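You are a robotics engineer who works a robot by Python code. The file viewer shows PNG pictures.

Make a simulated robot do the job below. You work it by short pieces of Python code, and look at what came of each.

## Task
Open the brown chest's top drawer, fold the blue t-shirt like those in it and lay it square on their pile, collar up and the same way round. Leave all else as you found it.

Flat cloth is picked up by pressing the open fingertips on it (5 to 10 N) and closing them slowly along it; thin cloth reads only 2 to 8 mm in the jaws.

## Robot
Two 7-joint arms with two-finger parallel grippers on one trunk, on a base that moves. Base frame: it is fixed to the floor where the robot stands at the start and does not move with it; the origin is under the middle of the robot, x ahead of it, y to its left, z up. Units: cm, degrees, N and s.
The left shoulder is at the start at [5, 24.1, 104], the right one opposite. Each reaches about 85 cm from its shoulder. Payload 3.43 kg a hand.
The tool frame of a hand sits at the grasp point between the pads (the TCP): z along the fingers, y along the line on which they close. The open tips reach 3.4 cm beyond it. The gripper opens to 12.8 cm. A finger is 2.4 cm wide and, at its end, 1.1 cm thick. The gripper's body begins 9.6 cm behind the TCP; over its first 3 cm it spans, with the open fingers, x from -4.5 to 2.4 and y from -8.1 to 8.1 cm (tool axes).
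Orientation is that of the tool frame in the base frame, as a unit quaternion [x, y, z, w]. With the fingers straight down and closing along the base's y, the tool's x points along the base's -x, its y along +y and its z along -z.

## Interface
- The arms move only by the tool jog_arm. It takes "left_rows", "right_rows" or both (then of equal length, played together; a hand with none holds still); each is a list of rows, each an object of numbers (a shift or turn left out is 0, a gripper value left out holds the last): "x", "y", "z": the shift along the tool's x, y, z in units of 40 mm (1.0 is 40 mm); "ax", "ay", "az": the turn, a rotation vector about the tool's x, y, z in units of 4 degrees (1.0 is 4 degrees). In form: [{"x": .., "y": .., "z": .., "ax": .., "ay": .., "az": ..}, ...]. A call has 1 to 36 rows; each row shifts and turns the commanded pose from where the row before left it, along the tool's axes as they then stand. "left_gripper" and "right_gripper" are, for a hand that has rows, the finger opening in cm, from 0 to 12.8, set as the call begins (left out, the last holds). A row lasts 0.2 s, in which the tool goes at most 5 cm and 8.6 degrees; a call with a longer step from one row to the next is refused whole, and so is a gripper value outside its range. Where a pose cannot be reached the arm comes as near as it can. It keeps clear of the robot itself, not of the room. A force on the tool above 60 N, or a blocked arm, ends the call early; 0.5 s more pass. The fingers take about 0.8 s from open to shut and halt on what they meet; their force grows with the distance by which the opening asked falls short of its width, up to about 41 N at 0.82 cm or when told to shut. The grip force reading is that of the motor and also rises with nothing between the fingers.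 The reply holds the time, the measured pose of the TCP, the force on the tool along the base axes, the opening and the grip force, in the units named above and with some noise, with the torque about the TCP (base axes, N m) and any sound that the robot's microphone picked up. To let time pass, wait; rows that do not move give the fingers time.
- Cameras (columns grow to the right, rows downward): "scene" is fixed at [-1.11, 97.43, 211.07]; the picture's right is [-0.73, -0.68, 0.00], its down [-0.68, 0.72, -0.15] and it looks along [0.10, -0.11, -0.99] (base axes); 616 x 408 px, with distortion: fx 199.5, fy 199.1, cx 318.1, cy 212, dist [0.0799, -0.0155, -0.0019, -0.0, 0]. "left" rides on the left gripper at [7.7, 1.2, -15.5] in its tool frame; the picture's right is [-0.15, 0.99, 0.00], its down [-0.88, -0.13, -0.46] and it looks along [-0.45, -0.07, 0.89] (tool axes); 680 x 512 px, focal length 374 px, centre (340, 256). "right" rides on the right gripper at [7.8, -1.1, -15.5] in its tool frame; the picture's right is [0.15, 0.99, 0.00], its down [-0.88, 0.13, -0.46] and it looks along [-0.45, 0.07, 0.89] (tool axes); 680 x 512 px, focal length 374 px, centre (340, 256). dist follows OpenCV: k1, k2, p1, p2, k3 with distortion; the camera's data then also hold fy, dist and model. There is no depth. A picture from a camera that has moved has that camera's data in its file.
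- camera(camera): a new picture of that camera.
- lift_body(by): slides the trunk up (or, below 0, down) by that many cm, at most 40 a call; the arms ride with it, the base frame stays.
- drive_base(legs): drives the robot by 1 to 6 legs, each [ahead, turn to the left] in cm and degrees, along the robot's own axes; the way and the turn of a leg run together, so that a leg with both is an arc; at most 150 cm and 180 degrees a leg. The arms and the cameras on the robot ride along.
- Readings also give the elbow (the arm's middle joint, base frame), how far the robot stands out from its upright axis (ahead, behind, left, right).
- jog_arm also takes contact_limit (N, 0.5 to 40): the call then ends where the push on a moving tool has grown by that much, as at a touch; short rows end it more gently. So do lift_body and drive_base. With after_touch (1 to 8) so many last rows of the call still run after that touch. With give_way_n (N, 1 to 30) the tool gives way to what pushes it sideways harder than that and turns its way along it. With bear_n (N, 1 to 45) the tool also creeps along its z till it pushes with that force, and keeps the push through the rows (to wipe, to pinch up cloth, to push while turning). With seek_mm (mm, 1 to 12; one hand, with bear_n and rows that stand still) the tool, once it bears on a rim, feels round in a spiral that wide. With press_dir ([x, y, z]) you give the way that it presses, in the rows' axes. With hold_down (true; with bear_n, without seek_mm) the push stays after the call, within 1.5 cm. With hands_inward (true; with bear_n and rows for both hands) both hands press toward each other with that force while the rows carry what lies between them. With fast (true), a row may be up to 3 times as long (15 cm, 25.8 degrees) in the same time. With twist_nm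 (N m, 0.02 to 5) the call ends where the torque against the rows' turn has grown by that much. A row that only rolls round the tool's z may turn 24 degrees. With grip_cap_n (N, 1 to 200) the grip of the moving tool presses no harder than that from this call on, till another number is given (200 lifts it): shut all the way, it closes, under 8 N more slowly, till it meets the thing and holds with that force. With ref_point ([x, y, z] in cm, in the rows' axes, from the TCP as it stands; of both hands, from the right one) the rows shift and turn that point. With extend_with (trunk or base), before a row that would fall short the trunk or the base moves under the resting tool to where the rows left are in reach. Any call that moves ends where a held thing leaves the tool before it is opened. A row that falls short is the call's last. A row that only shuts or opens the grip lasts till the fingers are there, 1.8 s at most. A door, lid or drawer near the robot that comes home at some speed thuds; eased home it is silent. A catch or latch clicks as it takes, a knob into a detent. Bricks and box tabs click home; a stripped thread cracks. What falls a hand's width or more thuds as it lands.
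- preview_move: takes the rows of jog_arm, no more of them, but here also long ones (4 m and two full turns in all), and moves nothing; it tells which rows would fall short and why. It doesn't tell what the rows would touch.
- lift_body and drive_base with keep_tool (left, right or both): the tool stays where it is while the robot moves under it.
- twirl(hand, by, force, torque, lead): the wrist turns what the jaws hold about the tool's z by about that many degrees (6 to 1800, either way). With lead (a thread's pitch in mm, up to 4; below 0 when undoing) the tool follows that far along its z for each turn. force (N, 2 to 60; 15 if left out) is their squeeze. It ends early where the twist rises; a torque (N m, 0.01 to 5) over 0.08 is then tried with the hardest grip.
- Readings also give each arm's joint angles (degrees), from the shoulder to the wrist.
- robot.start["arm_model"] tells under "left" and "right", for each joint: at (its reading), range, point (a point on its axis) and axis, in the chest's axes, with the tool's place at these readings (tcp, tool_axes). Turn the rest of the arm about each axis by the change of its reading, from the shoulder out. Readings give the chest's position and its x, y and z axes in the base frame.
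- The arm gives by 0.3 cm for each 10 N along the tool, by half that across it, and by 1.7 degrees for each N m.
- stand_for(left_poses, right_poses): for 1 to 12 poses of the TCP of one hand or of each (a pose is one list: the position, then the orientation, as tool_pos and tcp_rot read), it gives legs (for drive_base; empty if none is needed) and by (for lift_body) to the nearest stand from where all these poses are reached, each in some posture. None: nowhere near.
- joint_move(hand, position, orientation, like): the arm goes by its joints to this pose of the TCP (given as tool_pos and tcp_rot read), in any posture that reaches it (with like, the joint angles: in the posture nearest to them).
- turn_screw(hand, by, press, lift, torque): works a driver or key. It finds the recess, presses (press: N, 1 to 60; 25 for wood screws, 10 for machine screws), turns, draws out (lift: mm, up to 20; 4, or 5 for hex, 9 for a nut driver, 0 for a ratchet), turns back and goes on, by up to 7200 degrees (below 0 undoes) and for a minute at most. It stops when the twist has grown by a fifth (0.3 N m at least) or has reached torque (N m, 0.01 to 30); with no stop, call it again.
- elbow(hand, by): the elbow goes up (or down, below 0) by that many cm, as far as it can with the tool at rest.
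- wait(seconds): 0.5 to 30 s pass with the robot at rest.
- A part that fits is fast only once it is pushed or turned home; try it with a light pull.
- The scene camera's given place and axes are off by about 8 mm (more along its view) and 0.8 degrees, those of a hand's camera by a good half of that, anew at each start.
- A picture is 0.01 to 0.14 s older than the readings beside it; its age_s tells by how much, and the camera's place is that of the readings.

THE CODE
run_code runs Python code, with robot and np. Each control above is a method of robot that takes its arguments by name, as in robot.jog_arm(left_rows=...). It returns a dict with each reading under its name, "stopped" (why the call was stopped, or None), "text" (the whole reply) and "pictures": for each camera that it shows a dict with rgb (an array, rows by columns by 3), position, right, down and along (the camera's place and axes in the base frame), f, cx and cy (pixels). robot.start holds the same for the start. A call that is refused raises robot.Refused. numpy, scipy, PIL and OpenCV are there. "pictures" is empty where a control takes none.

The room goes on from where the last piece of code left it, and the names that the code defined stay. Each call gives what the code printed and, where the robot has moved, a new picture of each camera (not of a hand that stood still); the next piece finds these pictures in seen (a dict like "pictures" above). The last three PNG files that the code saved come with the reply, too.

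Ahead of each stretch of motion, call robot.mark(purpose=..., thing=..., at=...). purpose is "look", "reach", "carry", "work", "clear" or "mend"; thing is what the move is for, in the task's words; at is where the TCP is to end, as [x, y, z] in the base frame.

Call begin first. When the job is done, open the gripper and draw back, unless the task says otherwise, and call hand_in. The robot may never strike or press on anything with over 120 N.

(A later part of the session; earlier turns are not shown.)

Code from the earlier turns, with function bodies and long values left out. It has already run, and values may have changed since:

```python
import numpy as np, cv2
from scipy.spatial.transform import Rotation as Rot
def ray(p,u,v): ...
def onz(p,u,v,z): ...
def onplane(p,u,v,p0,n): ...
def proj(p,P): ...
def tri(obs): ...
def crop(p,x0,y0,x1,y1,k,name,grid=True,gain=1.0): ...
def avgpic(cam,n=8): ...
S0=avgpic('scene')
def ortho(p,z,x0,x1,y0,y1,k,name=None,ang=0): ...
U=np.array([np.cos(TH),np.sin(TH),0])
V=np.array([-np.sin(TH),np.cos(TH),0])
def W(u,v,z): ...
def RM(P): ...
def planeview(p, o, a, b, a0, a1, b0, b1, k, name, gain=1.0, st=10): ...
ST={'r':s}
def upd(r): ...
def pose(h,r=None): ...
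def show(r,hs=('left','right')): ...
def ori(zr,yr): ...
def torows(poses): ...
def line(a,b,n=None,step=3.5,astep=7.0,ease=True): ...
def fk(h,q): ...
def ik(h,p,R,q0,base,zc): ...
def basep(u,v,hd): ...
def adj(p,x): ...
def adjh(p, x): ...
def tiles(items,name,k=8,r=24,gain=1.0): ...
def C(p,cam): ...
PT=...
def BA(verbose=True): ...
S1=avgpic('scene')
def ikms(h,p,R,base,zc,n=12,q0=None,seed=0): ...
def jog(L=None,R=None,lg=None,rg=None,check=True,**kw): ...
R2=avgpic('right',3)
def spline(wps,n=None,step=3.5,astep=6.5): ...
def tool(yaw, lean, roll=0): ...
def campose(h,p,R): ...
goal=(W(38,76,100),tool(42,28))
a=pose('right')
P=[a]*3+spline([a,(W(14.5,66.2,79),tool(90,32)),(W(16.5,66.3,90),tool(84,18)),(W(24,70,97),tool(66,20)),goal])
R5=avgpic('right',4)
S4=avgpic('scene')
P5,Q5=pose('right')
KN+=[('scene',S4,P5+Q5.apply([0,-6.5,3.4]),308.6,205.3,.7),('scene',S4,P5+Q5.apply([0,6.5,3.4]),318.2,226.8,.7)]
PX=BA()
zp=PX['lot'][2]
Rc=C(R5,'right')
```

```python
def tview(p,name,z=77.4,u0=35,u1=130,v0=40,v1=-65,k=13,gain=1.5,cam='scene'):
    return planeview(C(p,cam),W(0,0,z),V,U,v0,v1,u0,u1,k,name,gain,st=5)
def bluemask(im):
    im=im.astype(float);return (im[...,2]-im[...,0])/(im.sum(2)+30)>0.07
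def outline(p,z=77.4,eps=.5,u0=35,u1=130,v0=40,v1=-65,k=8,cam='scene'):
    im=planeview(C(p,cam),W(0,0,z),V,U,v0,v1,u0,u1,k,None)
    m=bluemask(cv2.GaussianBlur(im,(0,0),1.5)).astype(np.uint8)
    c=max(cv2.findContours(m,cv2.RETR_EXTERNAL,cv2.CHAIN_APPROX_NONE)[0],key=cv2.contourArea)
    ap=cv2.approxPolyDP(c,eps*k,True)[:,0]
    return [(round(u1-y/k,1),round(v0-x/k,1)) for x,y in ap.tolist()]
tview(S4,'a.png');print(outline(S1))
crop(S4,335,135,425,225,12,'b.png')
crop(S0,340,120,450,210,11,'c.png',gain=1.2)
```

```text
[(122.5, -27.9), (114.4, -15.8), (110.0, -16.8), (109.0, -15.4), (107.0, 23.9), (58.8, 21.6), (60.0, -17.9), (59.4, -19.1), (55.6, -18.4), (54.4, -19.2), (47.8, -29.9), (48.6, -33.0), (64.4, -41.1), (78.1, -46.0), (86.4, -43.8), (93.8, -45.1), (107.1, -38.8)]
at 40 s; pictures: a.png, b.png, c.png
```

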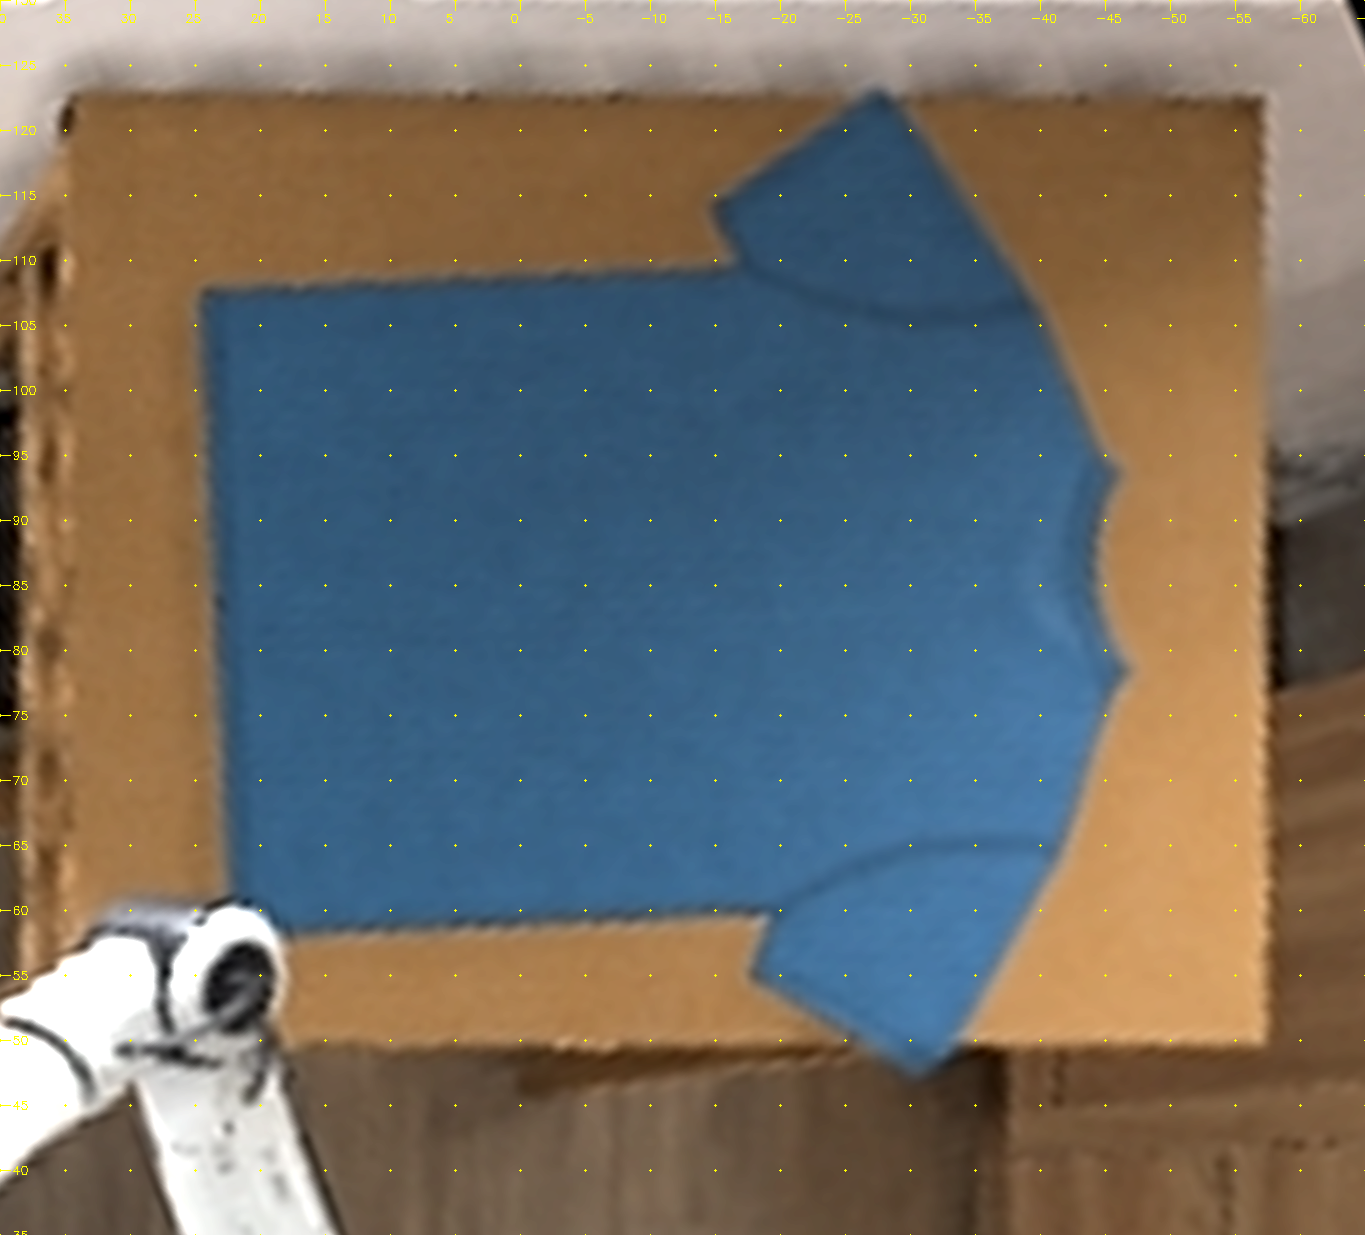

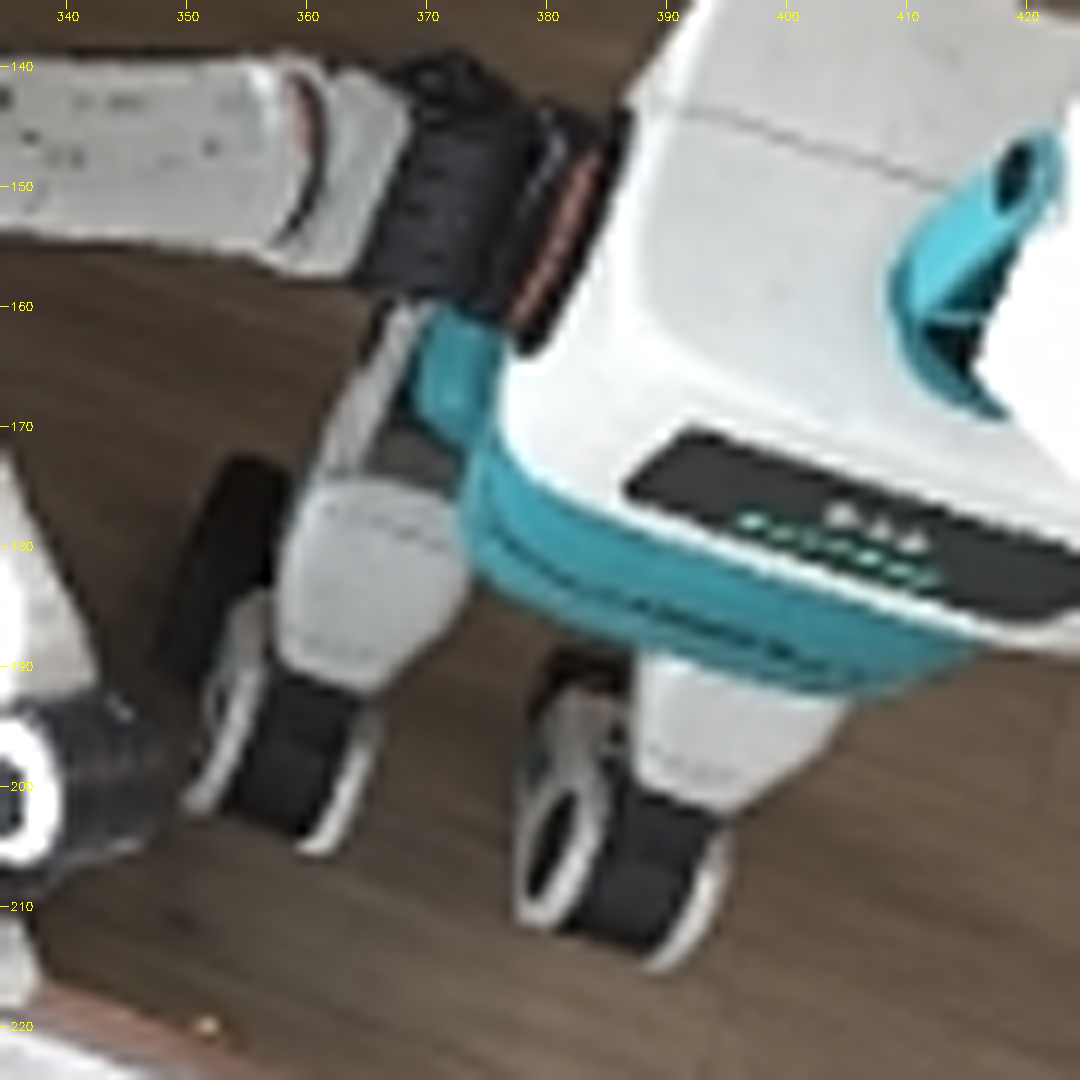

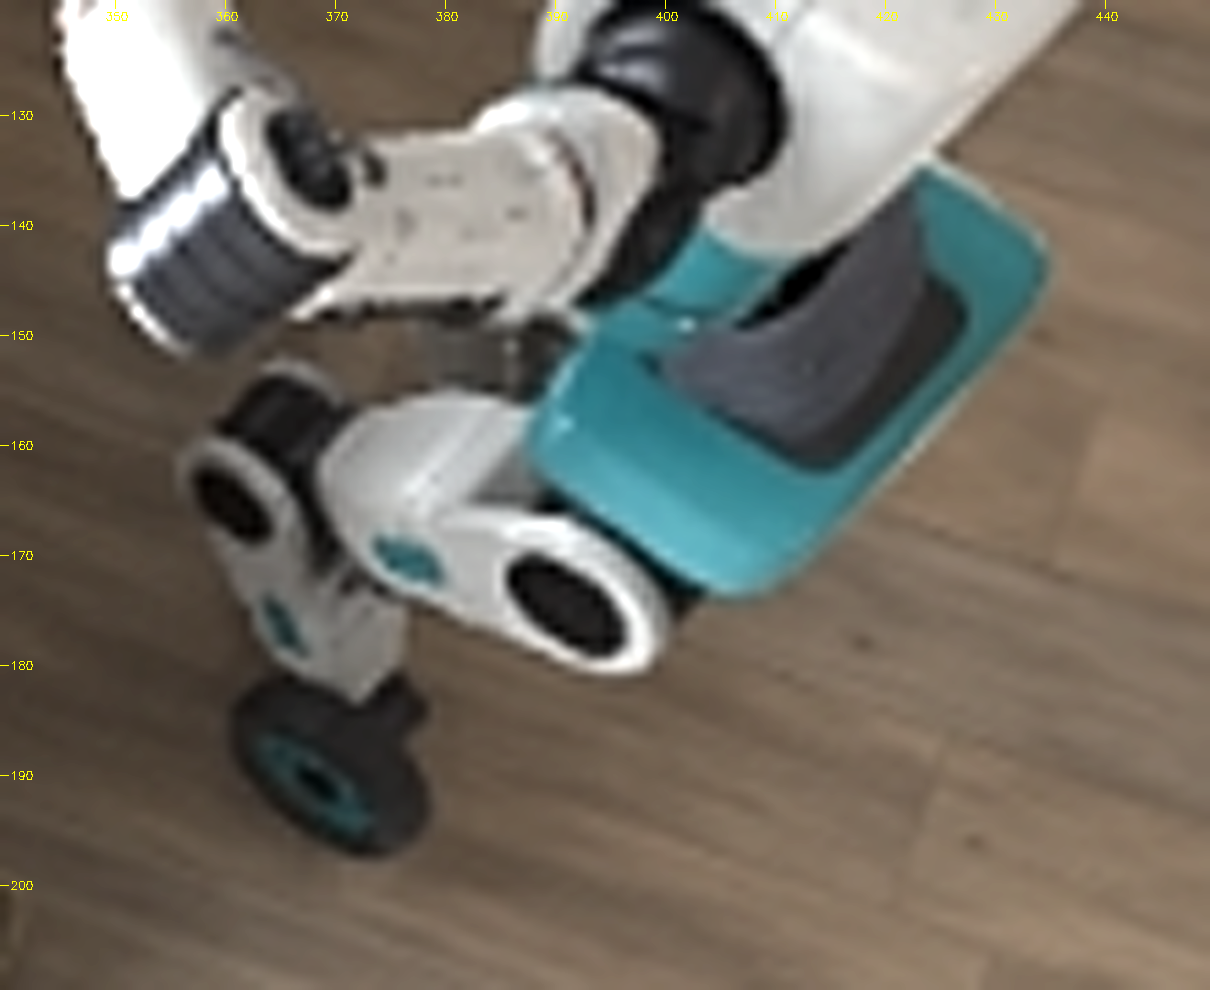

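```python
Sc0=C(S0,'scene');Sc4=C(S4,'scene')
for z in (45,50,55,60): print(z,[onz(Sc0,*q,z).round(1).tolist() for q in [(408,173),(434,143),(389,160)]])
print('wheel',onz(Sc0,368.3,190.5,9.5).round(1),onz(Sc0,360.5,187,9.5).round(1),onz(Sc0,378,193,9.5).round(1))
b=ST['r']['robot x, y, heading'];Rb=Rot.from_euler('z',b[2],degrees=True)
def inb(P): return Rb.inv().apply(P-np.array([b[0],b[1],0])).round(1).tolist()
for z in (20,25,30,35): print('knees',z,[inb(onz(Sc4,*q,z)) for q in [(350.5,202),(361,205.5),(379,211.5),(389.5,215)]],onz(Sc0,356,162,z).round(1))
print('rwheel',[inb(onz(Sc4,*q,12)) for q in [(356,173),(347,190)]])
print('basket corner',inb(W(24.3,42.7,0)))
for z in (75,80,85,90): print('trunk front',z,[inb(onz(Sc4,*q,z)) for q in [(377,184),(405,192)]])
print(ST['r']['stands out'])
print(robot.stand_for(left_poses=[list(W(73,100,102))+list(tool(25,75).as_quat())],right_poses=[list(W(73,82,102))+list(tool(45,75).as_quat())])['text'])
```

```text
45 [[-21.0, -0.2, 45.0], [-20.0, -35.5, 45.0], [-1.6, 1.7, 45.0]]
50 [[-20.5, 2.7, 50.0], [-19.5, -31.5, 50.0], [-1.7, 4.6, 50.0]]
55 [[-19.9, 5.6, 55.0], [-19.0, -27.5, 55.0], [-1.7, 7.4, 55.0]]
60 [[-19.4, 8.5, 60.0], [-18.5, -23.6, 60.0], [-1.7, 10.3, 60.0]]
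wheel [-7.2 20.9  9.5] [ 1.1 23.5  9.5] [-16.3  16.1   9.5]
knees 20 [[15.6, -16.0, 20.0], [15.4, -5.3, 20.0], [15.2, 12.8, 20.0], [15.1, 23.2, 20.0]] [21.2 11.1 20. ]
knees 25 [[16.8, -16.5, 25.0], [16.6, -6.1, 25.0], [16.4, 11.5, 25.0], [16.3, 21.7, 25.0]] [20.6 13.3 25. ]
knees 30 [[18.0, -17.0, 30.0], [17.9, -6.9, 30.0], [17.7, 10.3, 30.0], [17.6, 20.1, 30.0]] [20.  15.6 30. ]
knees 35 [[19.3, -17.5, 35.0], [19.1, -7.7, 35.0], [18.9, 9.0, 35.0], [18.8, 18.6, 35.0]] [19.4 17.8 35. ]
rwheel [[-17.3, -19.5, 12.0], [2.9, -22.5, 12.0]]
basket corner [15.5, -25.0, 0.0]
trunk front 75 [[10.7, -8.2, 75.0], [9.8, 11.6, 75.0]]
trunk front 80 [[12.6, -9.2, 80.0], [11.8, 9.9, 80.0]]
trunk front 85 [[14.6, -10.2, 85.0], [13.7, 8.1, 85.0]]
trunk front 90 [[16.5, -11.2, 90.0], [15.6, 6.4, 90.0]]
[56.0, 28.0, 55.0, 56.0]
legs: None
by: None
at 40 s; pictures: scene
```

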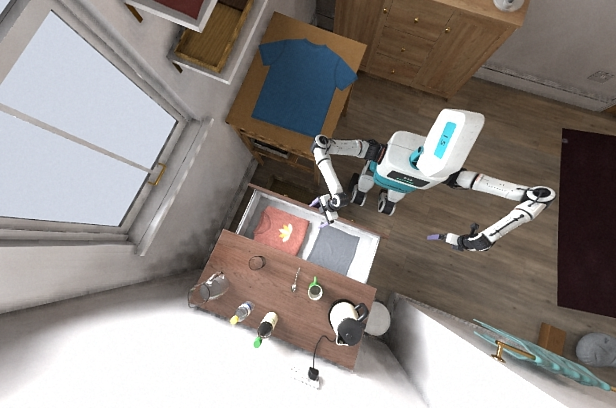

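```python
def rbase():
    b=ST['r']['robot x, y, heading'];P=RM([b[0],b[1],0]);return np.array([P[0],P[1],b[2]-22])
robot.mark(purpose='reach',thing='blue t-shirt',at=W(55,-3,85).round(1).tolist())
r=upd(robot.drive_base(legs=[[-29,0],[0,-89],[10,0]]));show(r);print(rbase())
```

```text
t 46.3 stopped None base [11.21, 1.3, 23.4] trunk [-21.1, 19.0]
  left room [48.84 30.04 95.63] z [-0.01 -0.   -1.  ] y [-0.03  1.   -0.  ] F [0.5 2.4 0.2] w 12.79 g 0.1 q [-20.6, 128.8, 30.7, 110.2, 125.6, -82.2, 35.1] elb [ 23.  45. 122.]
  right room [ 60.65 -40.92  99.89] z [ 0.31 -0.35 -0.88] y [ 0.74  0.67 -0.01] F [ 1.7 -1.8  0.1] w 12.04 g 0.1 q [136.4, 57.5, -118.1, 103.3, -92.6, 96.5, -92.9] elb [ 30. -52. 116.]
[10.88071958 -2.9940009   1.4       ]
at 46 s; pictures: scene, right, left
```

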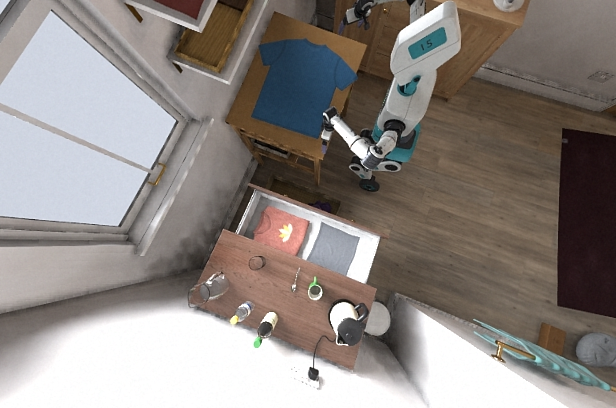

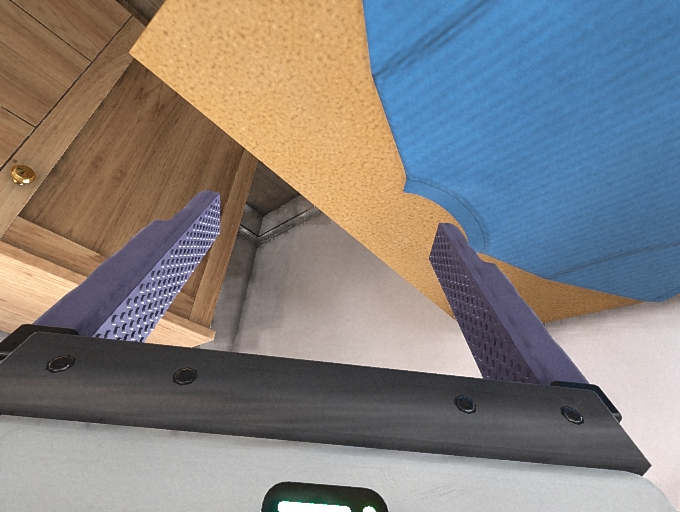

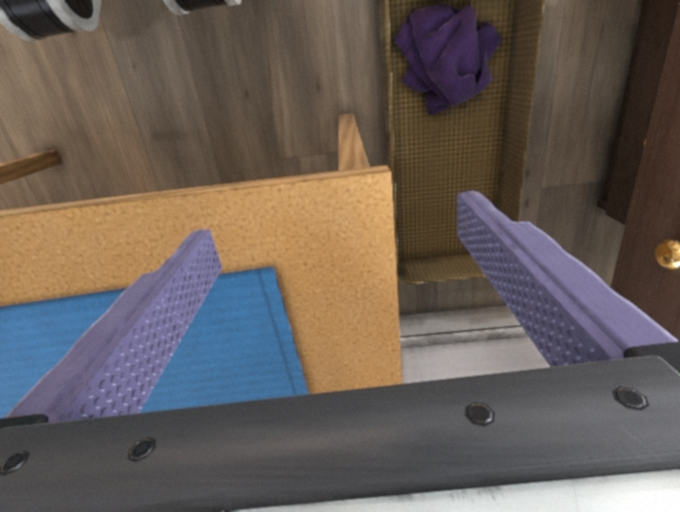

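```python
R6=avgpic('right',3);L6=avgpic('left',3);S5=avgpic('scene')
tiles([(L6,391,171),(L6,274,266),(R6,129,53),(R6,403,190),(R6,373,80),(S5,318,138),(S5,325,44),(S5,366.5,44.5)],'a.png',k=7)
```

```text
at 46 s; pictures: a.png
```

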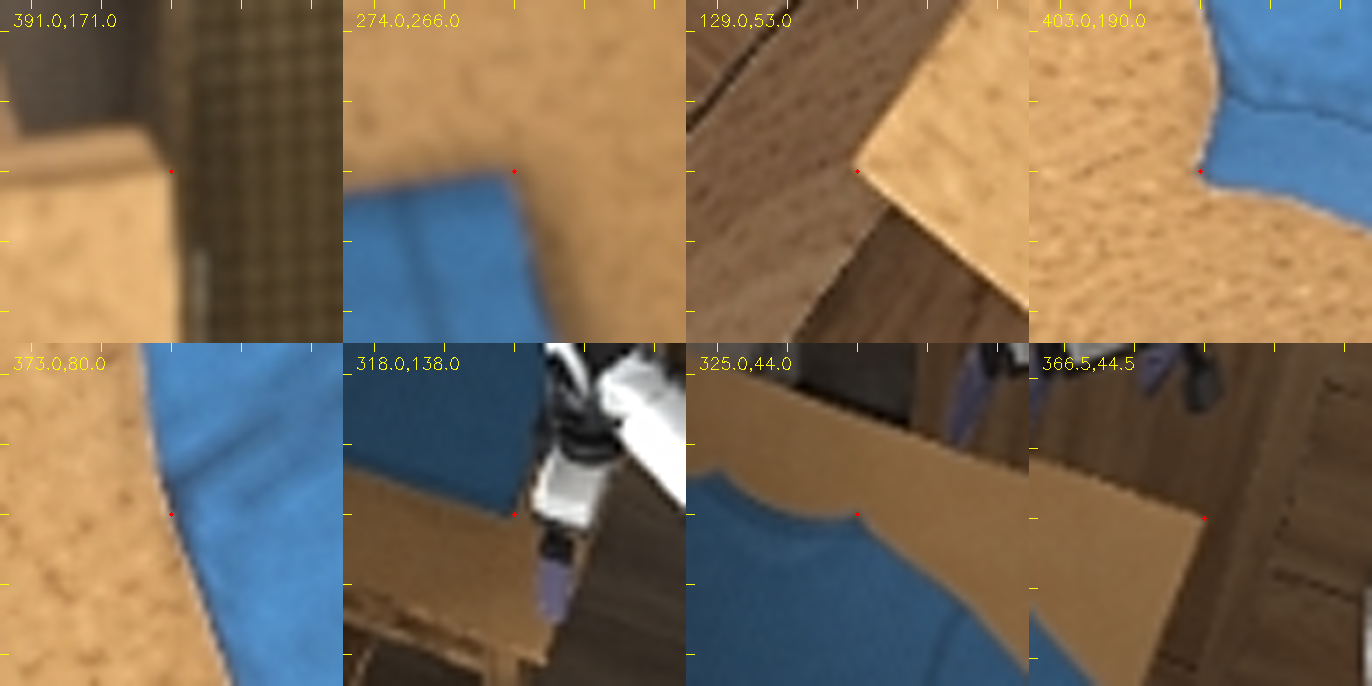

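```python
PT['tc'].append(('left',L6,391,171.3))
PT['hem']=[('left',L6,273.7,266),('scene',S5,317.7,138.5)]
PT['tc2']=[('right',R6,128.3,52.3),('scene',S5,366.5,44.5)]
PT['cn']=[('right',R6,402.8,191.3),('scene',S5,325,43.8)]
PX=BA()
print(outline(S5,z=77.5))
O=np.array([82.9,23.25]);ea=np.array([.999,.045]);el=np.array([-.045,.999])
def SH(a_,l_): return O+a_*ea+l_*el
def tip2tcp(tip,R): return (tip-R.apply([0,0,3.4]),R)
gl=SH(-23.0,-3.4);gr=SH(-31.8,-47.5);print(gl,gr)
YW=2.6
RL=tool(YW,15);RR=tool(YW,15)
PL=spline([pose('left'),tip2tcp(W(gl[0]-1.2,gl[1],82.5),RL)],n=10)
PR=spline([pose('right'),tip2tcp(W(gr[0]-1.2,gr[1],82.5),RR)],n=10)
print(robot.preview_move(left_rows=torows(PL),right_rows=torows(PR))['text'])
def arcpath(g,fold,R0lean,R1lean,ths,yaw,h=1.0):
    return None
# rough preview of drag and lift
PL2=PL+spline([PL[-1],tip2tcp(W(gl[0],gl[1],77.5),RL),tip2tcp(W(gl[0]-14.5,gl[1],81),tool(YW,0)),tip2tcp(W(gl[0]-7,gl[1],86),tool(YW,-15))],n=14)[1:]
PR2=PR+spline([PR[-1],tip2tcp(W(gr[0],gr[1],77.5),RR),tip2tcp(W(gr[0]-13.5,gr[1],84.5),tool(YW,0)),tip2tcp(W(gr[0]+1,gr[1],94.5),tool(YW,-15))],n=14)[1:]
print(robot.preview_move(left_rows=torows(PL2),right_rows=torows(PR2))['text'])
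```

```text
{'scene': [0.01, 0.87, 0.22, 1.68, 0.29, 0.02], 'left': [-0.04, 0.14, 0.01, 0.21, -0.36, 0.94], 'right': [-0.71, 0.11, 0.06, 0.68, -0.29, -0.49]}
{'tc': [49.9, 34.8, 77.4], 'f1': [52.8, 29.6, 0.0], 'f1b': [52.9, 33.5, -0.0], 'f2': [52.7, -52.7, -0.0], 'sl': [46.9, -30.7, 77.6], 'k3': [14.5, 102.7, 19.6], 'k3r': [65.4, 102.1, 21.0], 'k2': [14.7, 102.3, 47.0], 'cf': [-8.6, 106.9, 0.0], 'k1': [14.5, 102.2, 71.6], 'g1': [-8.5, 104.6, 60.2], 'dfc': [88.5, 69.9, 82.6], 'ctc': [89.7, 102.8, 85.3], 'kr': [65.8, 67.5, 70.9], 'lot': [62.1, 91.3, 66.8], 'lot2': [60.1, 87.1, 67.6], 'lot3': [59.8, 95.6, 67.6], 'pn': [43.5, 78.1, 66.5], 'col': [78.2, 99.4, 66.0], 'ctl': [-10.2, 103.7, 84.9], 'hem': [57.6, 22.9, 78.5], 'tc2': [49.6, -58.1, 77.1], 'cn': [78.6, -47.4, 77.4]}
res 2.9 0.59
[(122.2, -28.2), (122.4, -26.9), (114.1, -15.8), (110.0, -16.9), (109.0, -15.6), (106.9, 23.9), (66.2, 22.4), (58.5, 21.4), (58.4, 14.6), (59.5, 5.1), (61.6, 3.2), (59.0, -2.2), (59.9, -18.2), (59.0, -19.2), (55.1, -18.5), (47.8, -29.9), (48.8, -33.1), (64.0, -41.1), (78.1, -46.1), (84.2, -44.0), (88.6, -44.0), (93.6, -45.2), (108.4, -38.1)]
[60.076  18.8184] [ 53.2693 -25.6335]
every row is in reach
every row is in reach
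at 46 s; pictures: scene
```

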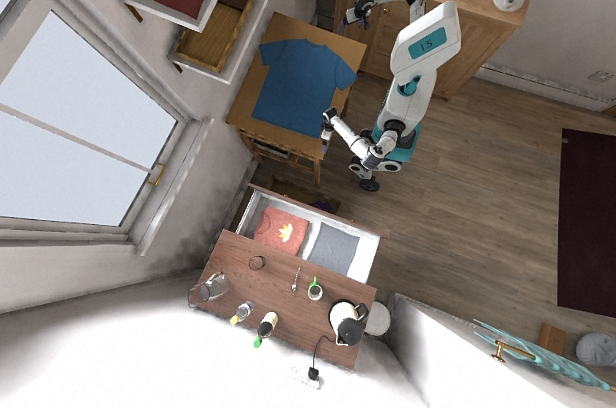

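```python
robot.mark(purpose='reach',thing='blue t-shirt (near hem corner and sleeve)',at=W(gr[0],gr[1],81).round(1).tolist())
r=jog(L=PL,R=PR,lg=4.5,rg=4.5)
R7=avgpic('right',3);L7=avgpic('left',3)
planeview(C(L7,'left'),W(0,0,78),V,U,32,5,48,72,25,'a.png',st=2);
planeview(C(R7,'right'),W(0,0,78),V,U,-12,-40,42,66,25,'b.png',st=2);
```

```text
t 48.8 stopped None base [11.2, 1.29, 23.4] trunk [-21.1, 19.0]
  left room [57.87 18.73 85.95] z [ 0.27  0.02 -0.96] y [-0.05  1.    0.  ] F [-0.4  0.5 -0.3] w 4.55 g 0.0 q [-48.6, 141.2, 47.2, 112.5, 100.5, -59.8, 64.3] elb [ 34.  40. 120.]
  right room [ 50.99 -25.61  85.86] z [ 0.26  0.01 -0.97] y [-0.05  1.   -0.  ] F [ 0.  -1.   1.5] w 4.52 g 0.0 q [123.3, 60.5, -117.0, 130.9, -90.5, 75.9, -112.7] elb [ 32. -53. 112.]
at 49 s; pictures: scene, right, left, a.png, b.png
```

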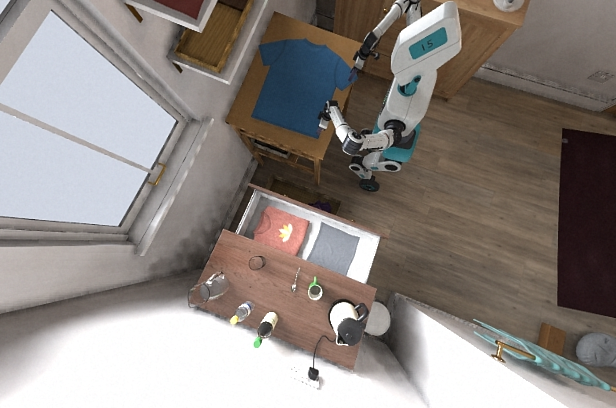

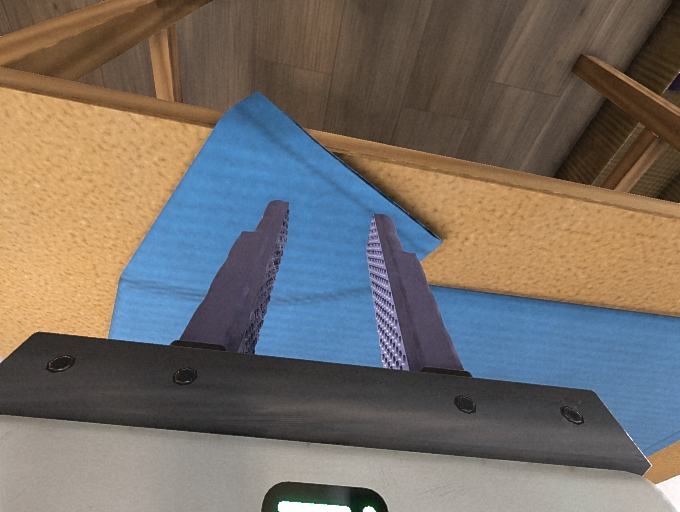

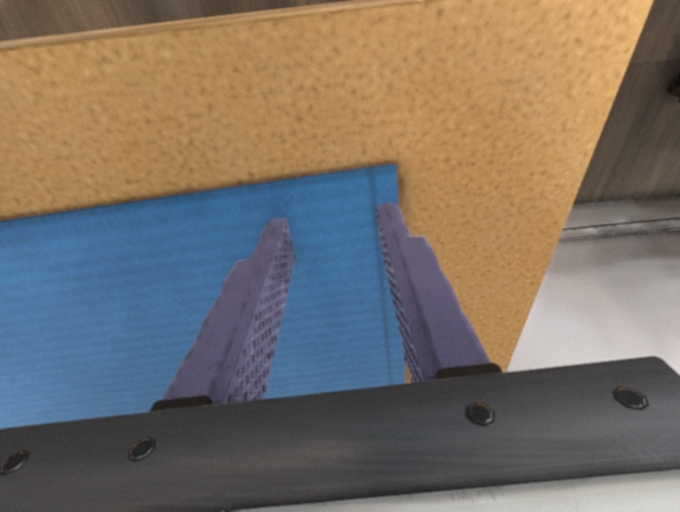

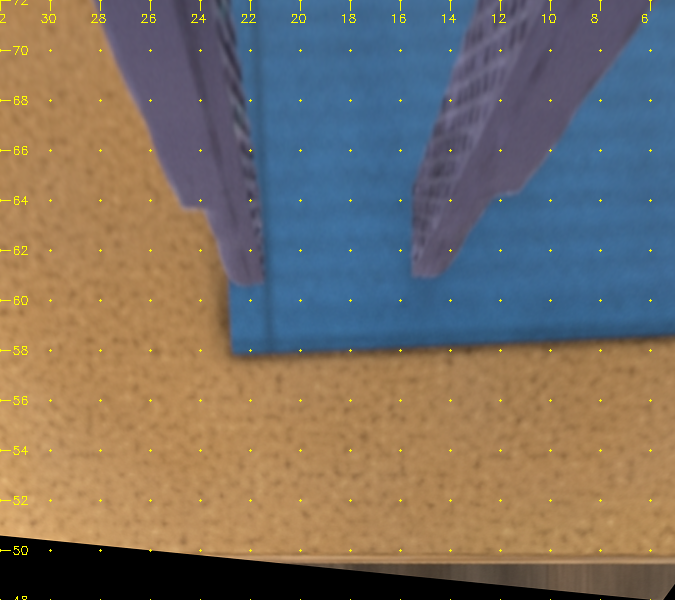

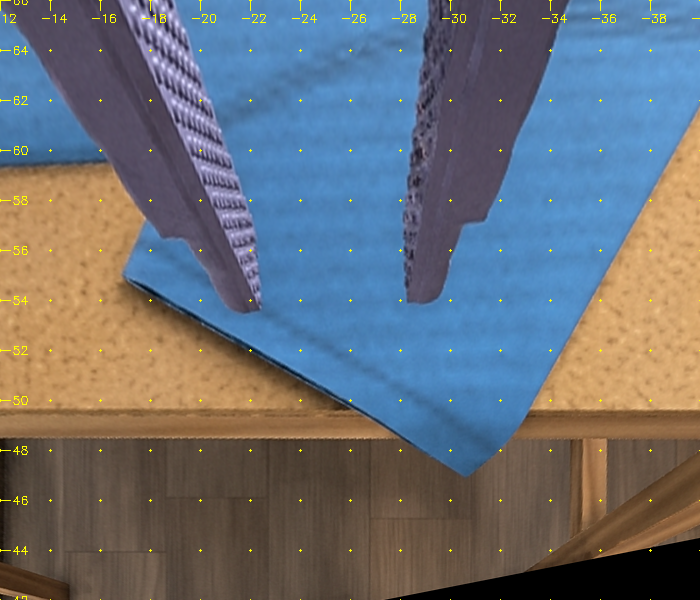

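```python
gl=np.array([60.2,19.2]);gr=np.array([53.6,-25.6])
def still(h,n): a=pose(h);return [a]*(n+1)
def tipof(h): p,R=pose(h);return RM(p+R.apply([0,0,3.4]))
r=jog(L=line(pose('left'),tip2tcp(W(gl[0]-.2,gl[1],78.4),RL),n=3),R=line(pose('right'),tip2tcp(W(gr[0]-.2,gr[1],78.4),RR),n=3))
robot.mark(purpose='work',thing='blue t-shirt (pinch near side)',at=W(gr[0],gr[1],81).round(1).tolist())
r=jog(L=still('left',4),R=still('right',4),bear_n=7,check=False);print(tipof('left'),tipof('right'));print(r['text'][-300:])
```

```text
t 50.0 stopped None base [11.2, 1.29, 23.4] trunk [-21.1, 19.0]
  left room [59.12 19.17 81.79] z [ 0.26  0.01 -0.97] y [-0.05  1.   -0.  ] F [0.8 1.  1.4] w 4.55 g 0.1 q [-54.0, 142.6, 44.9, 109.9, 96.6, -55.1, 64.8] elb [ 36.  40. 118.]
  right room [ 52.58 -25.67  81.85] z [ 0.26  0.01 -0.97] y [-0.05  1.    0.  ] F [-0.8 -2.9  4.2] w 4.52 g 0.1 q [118.8, 58.7, -121.4, 128.1, -96.4, 69.8, -112.3] elb [ 33. -52. 112.]
t 50.9 stopped None base [11.2, 1.29, 23.4] trunk [-21.1, 19.0]
  left room [59.13 19.15 81.75] z [ 0.26  0.01 -0.97] y [-0.05  1.   -0.  ] F [-0.9  1.2  7.8] w 4.55 g 0.1 q [-54.2, 142.9, 44.9, 109.8, 96.5, -55.1, 65.0] elb [ 36.  40. 118.]
  right room [ 52.57 -25.66  81.83] z [ 0.26  0.02 -0.97] y [-0.05  1.    0.  ] F [-1.8 -3.3  7.5] w 4.52 g 0.0 q [118.7, 58.6, -121.4, 128.1, -96.5, 69.7, -112.3] elb [ 33. -52. 112.]
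[60.01272938 19.19518191 78.46661727] [ 53.45882773 -25.60979757  78.54744124]
bout the tool's z of: [280.0, -60.0]
trunk travel left (down, up): [-21.1, 19.0]
robot x, y, heading: [11.2, 1.29, 23.4]
stands out: [51.0, 28.0, 49.0, 56.0]
chest position: [10.74, 1.28, 103.94]
chest axes: [[0.9161, 0.401, 0.0013], [-0.401, 0.9161, 0.0001], [-0.0012, -0.0006, 1.0]]
stops so far: 1
at 51 s; pictures: scene, right, left
```

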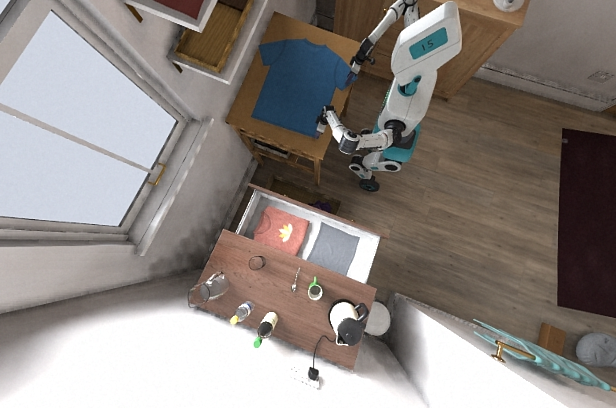

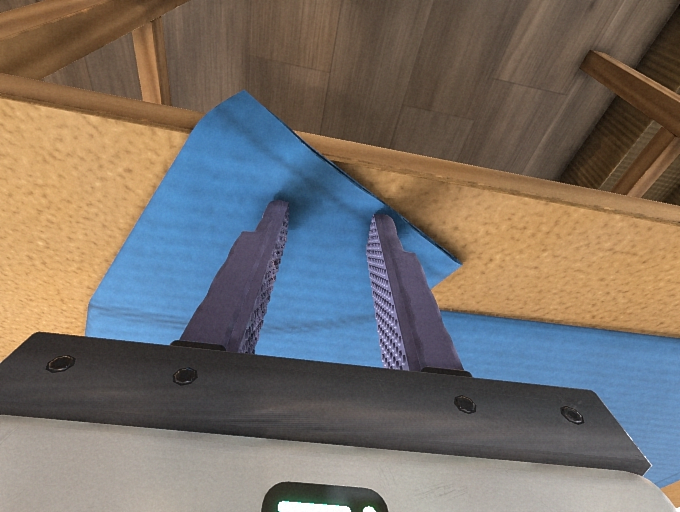

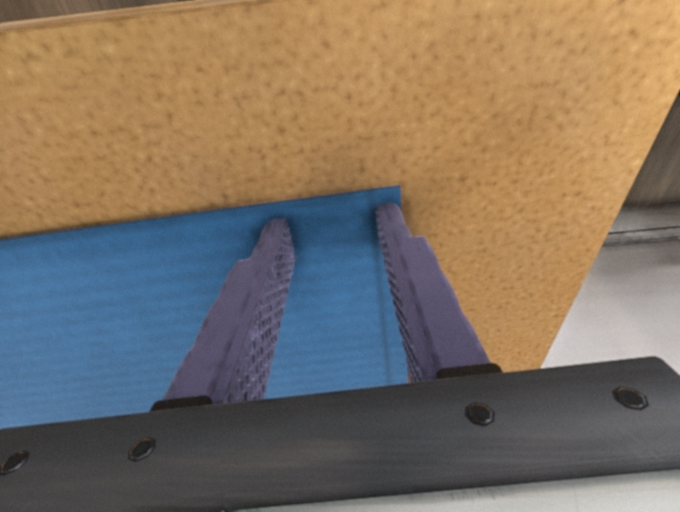

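```python
r=jog(L=still('left',8),R=still('right',8),bear_n=7,lg=0.0,rg=0.0,grip_cap_n=7.5,check=False);print(tipof('left'),tipof('right'))
```

```text
t 57.1 stopped None base [11.2, 1.29, 23.4] trunk [-21.1, 19.0]
  left room [59.21 19.13 81.78] z [ 0.26  0.   -0.97] y [-0.04  1.   -0.01] F [ 1.2 -0.6  7.6] w 0.34 g 9.8 q [-54.1, 142.6, 44.8, 109.6, 96.9, -54.8, 64.3] elb [ 36.  40. 118.]
  right room [ 52.66 -25.6   81.84] z [ 0.26  0.02 -0.96] y [-0.04  1.    0.01] F [ 1.9 -1.9  6.4] w 0.42 g 10.5 q [118.3, 58.7, -121.0, 128.1, -96.9, 69.8, -112.0] elb [ 33. -52. 111.]
[60.08008492 19.14819885 78.49357276] [ 53.56231847 -25.54536676  78.56134292]
at 57 s; pictures: scene, right, left
```

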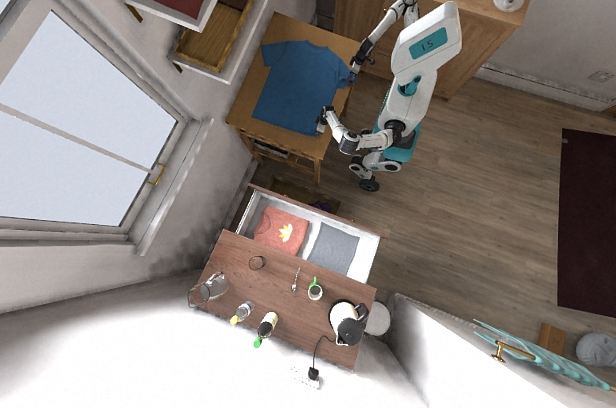

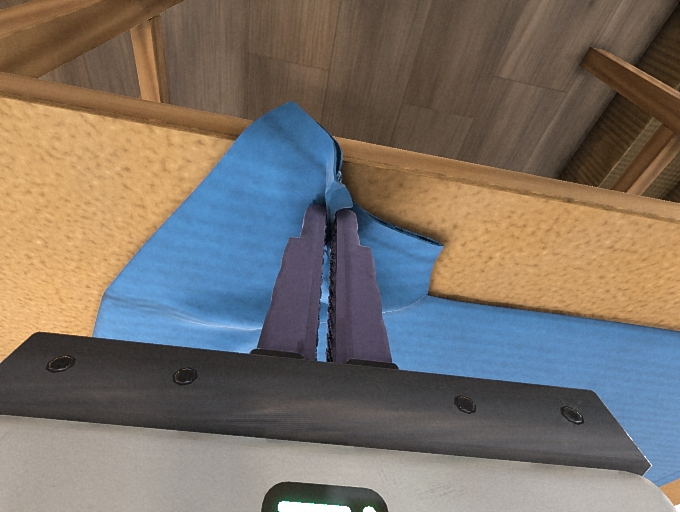

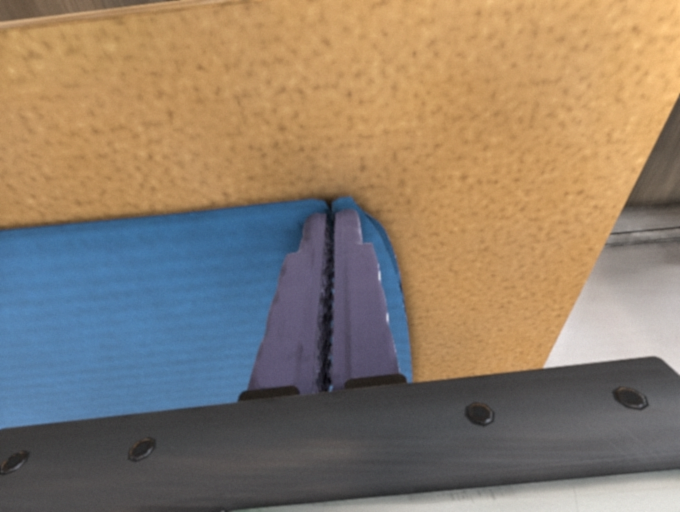

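```python
S6=avgpic('scene');tview(S6,'a.png',z=78.2,gain=1.8);print(outline(S6,z=78.2))
```

```text
[(120.1, -27.8), (120.4, -26.2), (113.4, -15.8), (112.1, -14.9), (109.2, -16.0), (107.8, -15.2), (106.9, 20.6), (106.0, 24.2), (70.0, 23.0), (62.8, 22.0), (60.0, 20.6), (61.6, 16.1), (62.1, 12.0), (63.4, 11.0), (63.6, 7.9), (62.0, 5.4), (62.0, 0.9), (62.9, -1.1), (58.6, -3.9), (58.6, -17.4), (57.0, -18.8), (54.1, -19.5), (52.5, -25.0), (48.4, -27.0), (49.4, -30.6), (51.9, -31.1), (52.8, -30.4), (53.5, -33.2), (62.4, -38.9), (76.9, -44.6), (79.6, -43.2), (83.9, -42.5), (91.9, -44.0), (105.9, -37.4)]
at 57 s; pictures: a.png
```

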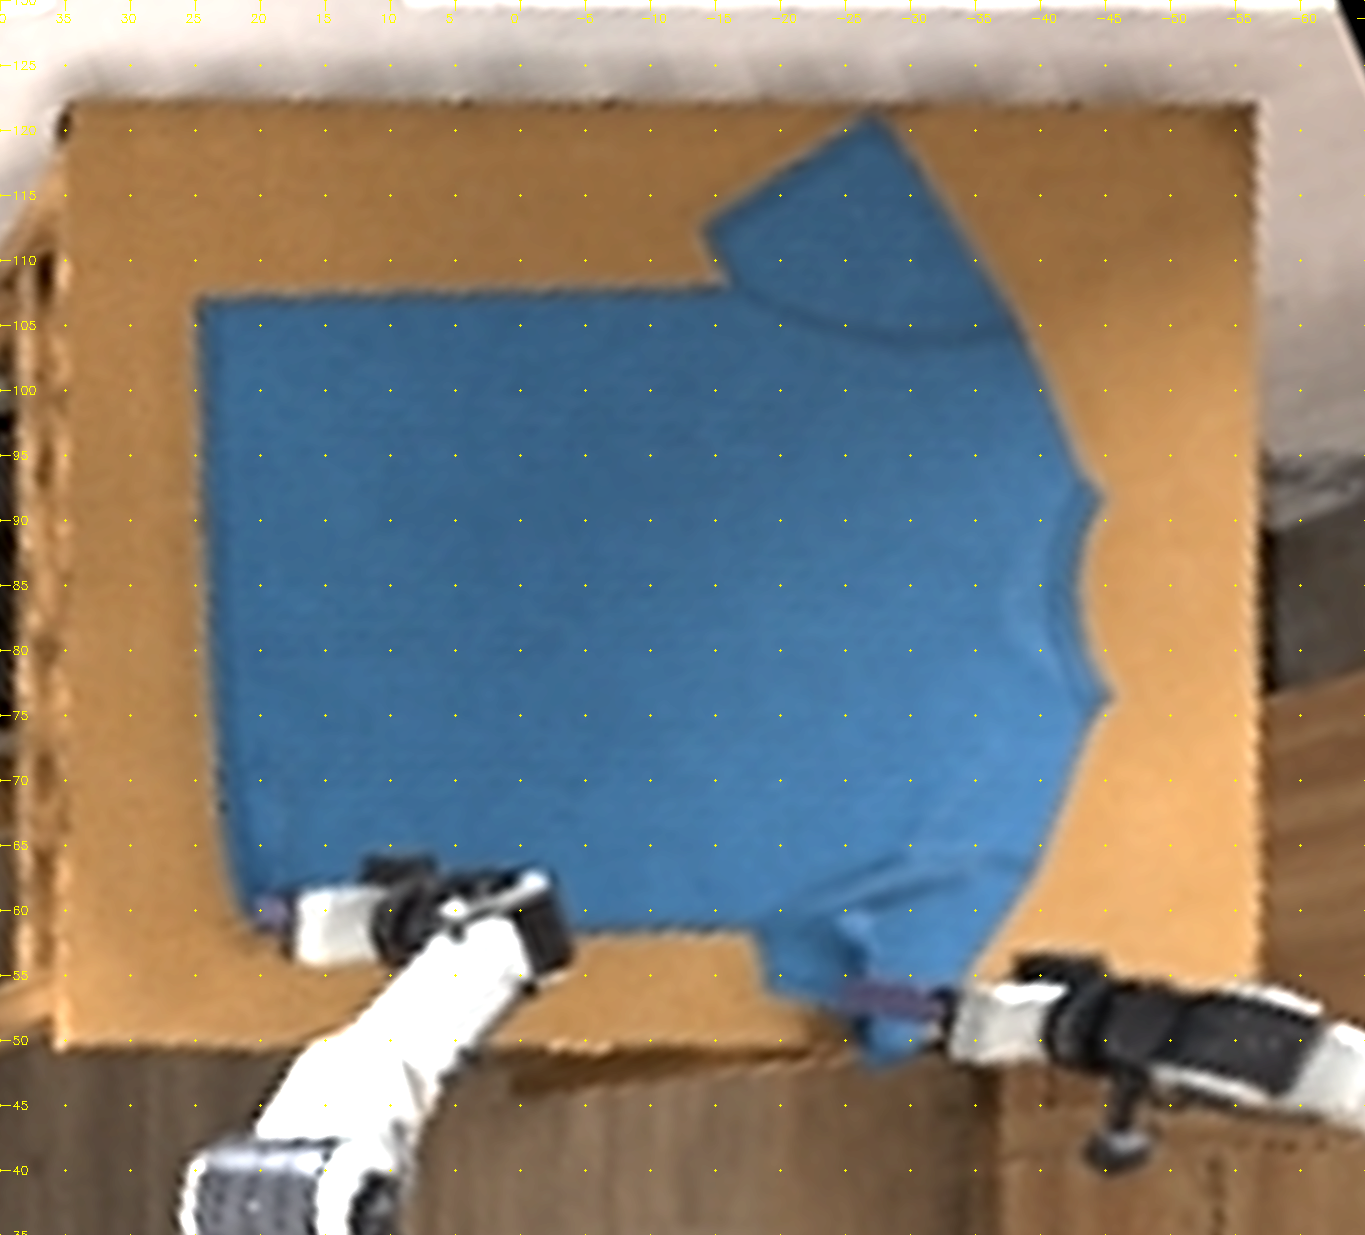

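```python
tl=tipof('left');tr=tipof('right')
def T(u,v,z,R): return tip2tcp(W(u,v,z),R)
PL=spline([pose('left'),T(tl[0]-1,tl[1],80,tool(YW,13)),T(tl[0]-14,tl[1]-.6,81,tool(YW,0))],n=12)
PR=spline([pose('right'),T(tr[0]-1,tr[1]+.1,80.5,tool(YW,13)),T(tr[0]-13.6,tr[1]-.3,83,tool(YW,0))],n=12)
robot.mark(purpose='work',thing='blue t-shirt (fold near side in)',at=PR[-1][0].round(1).tolist())
r=jog(L=PL,R=PR,lg=0.0,rg=0.0,grip_cap_n=30)
S7=avgpic('scene');tview(S7,'a.png',z=78.2,gain=1.8,u0=30,u1=125);print(outline(S7,z=78.2))
```

```text
t 60.0 stopped None base [11.2, 1.29, 23.4] trunk [-21.1, 19.0]
  left room [45.99 18.6  84.02] z [-0.    0.01 -1.  ] y [-0.05  1.    0.01] F [-0.9  1.9 -0.1] w 0.26 g 21.1 q [-44.8, 136.8, 45.3, 125.5, 111.4, -65.3, 65.8] elb [ 32.  42. 120.]
  right room [ 40.01 -25.82  86.16] z [-0.01 -0.   -1.  ] y [-0.04  1.   -0.  ] F [ 0.6 -1.1  0.5] w 0.36 g 23.2 q [126.9, 64.7, -115.3, 139.6, -72.9, 84.7, -110.2] elb [ 29. -54. 112.]
[(106.5, -26.4), (106.0, -23.8), (98.6, -13.8), (95.0, -14.8), (93.6, -13.8), (91.6, 24.5), (59.2, 23.2), (48.4, 22.0), (45.1, 19.8), (44.9, 17.5), (46.1, 17.4), (47.9, 15.4), (49.5, 15.2), (50.8, 13.9), (52.9, 5.1), (52.4, 1.9), (53.6, 0.5), (54.5, -4.0), (49.4, -7.1), (47.1, -6.8), (44.9, -5.1), (44.8, -19.9), (43.9, -21.0), (40.2, -22.2), (38.5, -29.6), (36.4, -31.1), (39.5, -32.4), (41.4, -35.5), (62.8, -43.9), (70.6, -41.9), (78.6, -43.2), (91.0, -37.4)]
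at 60 s; pictures: scene, right, left, a.png
```

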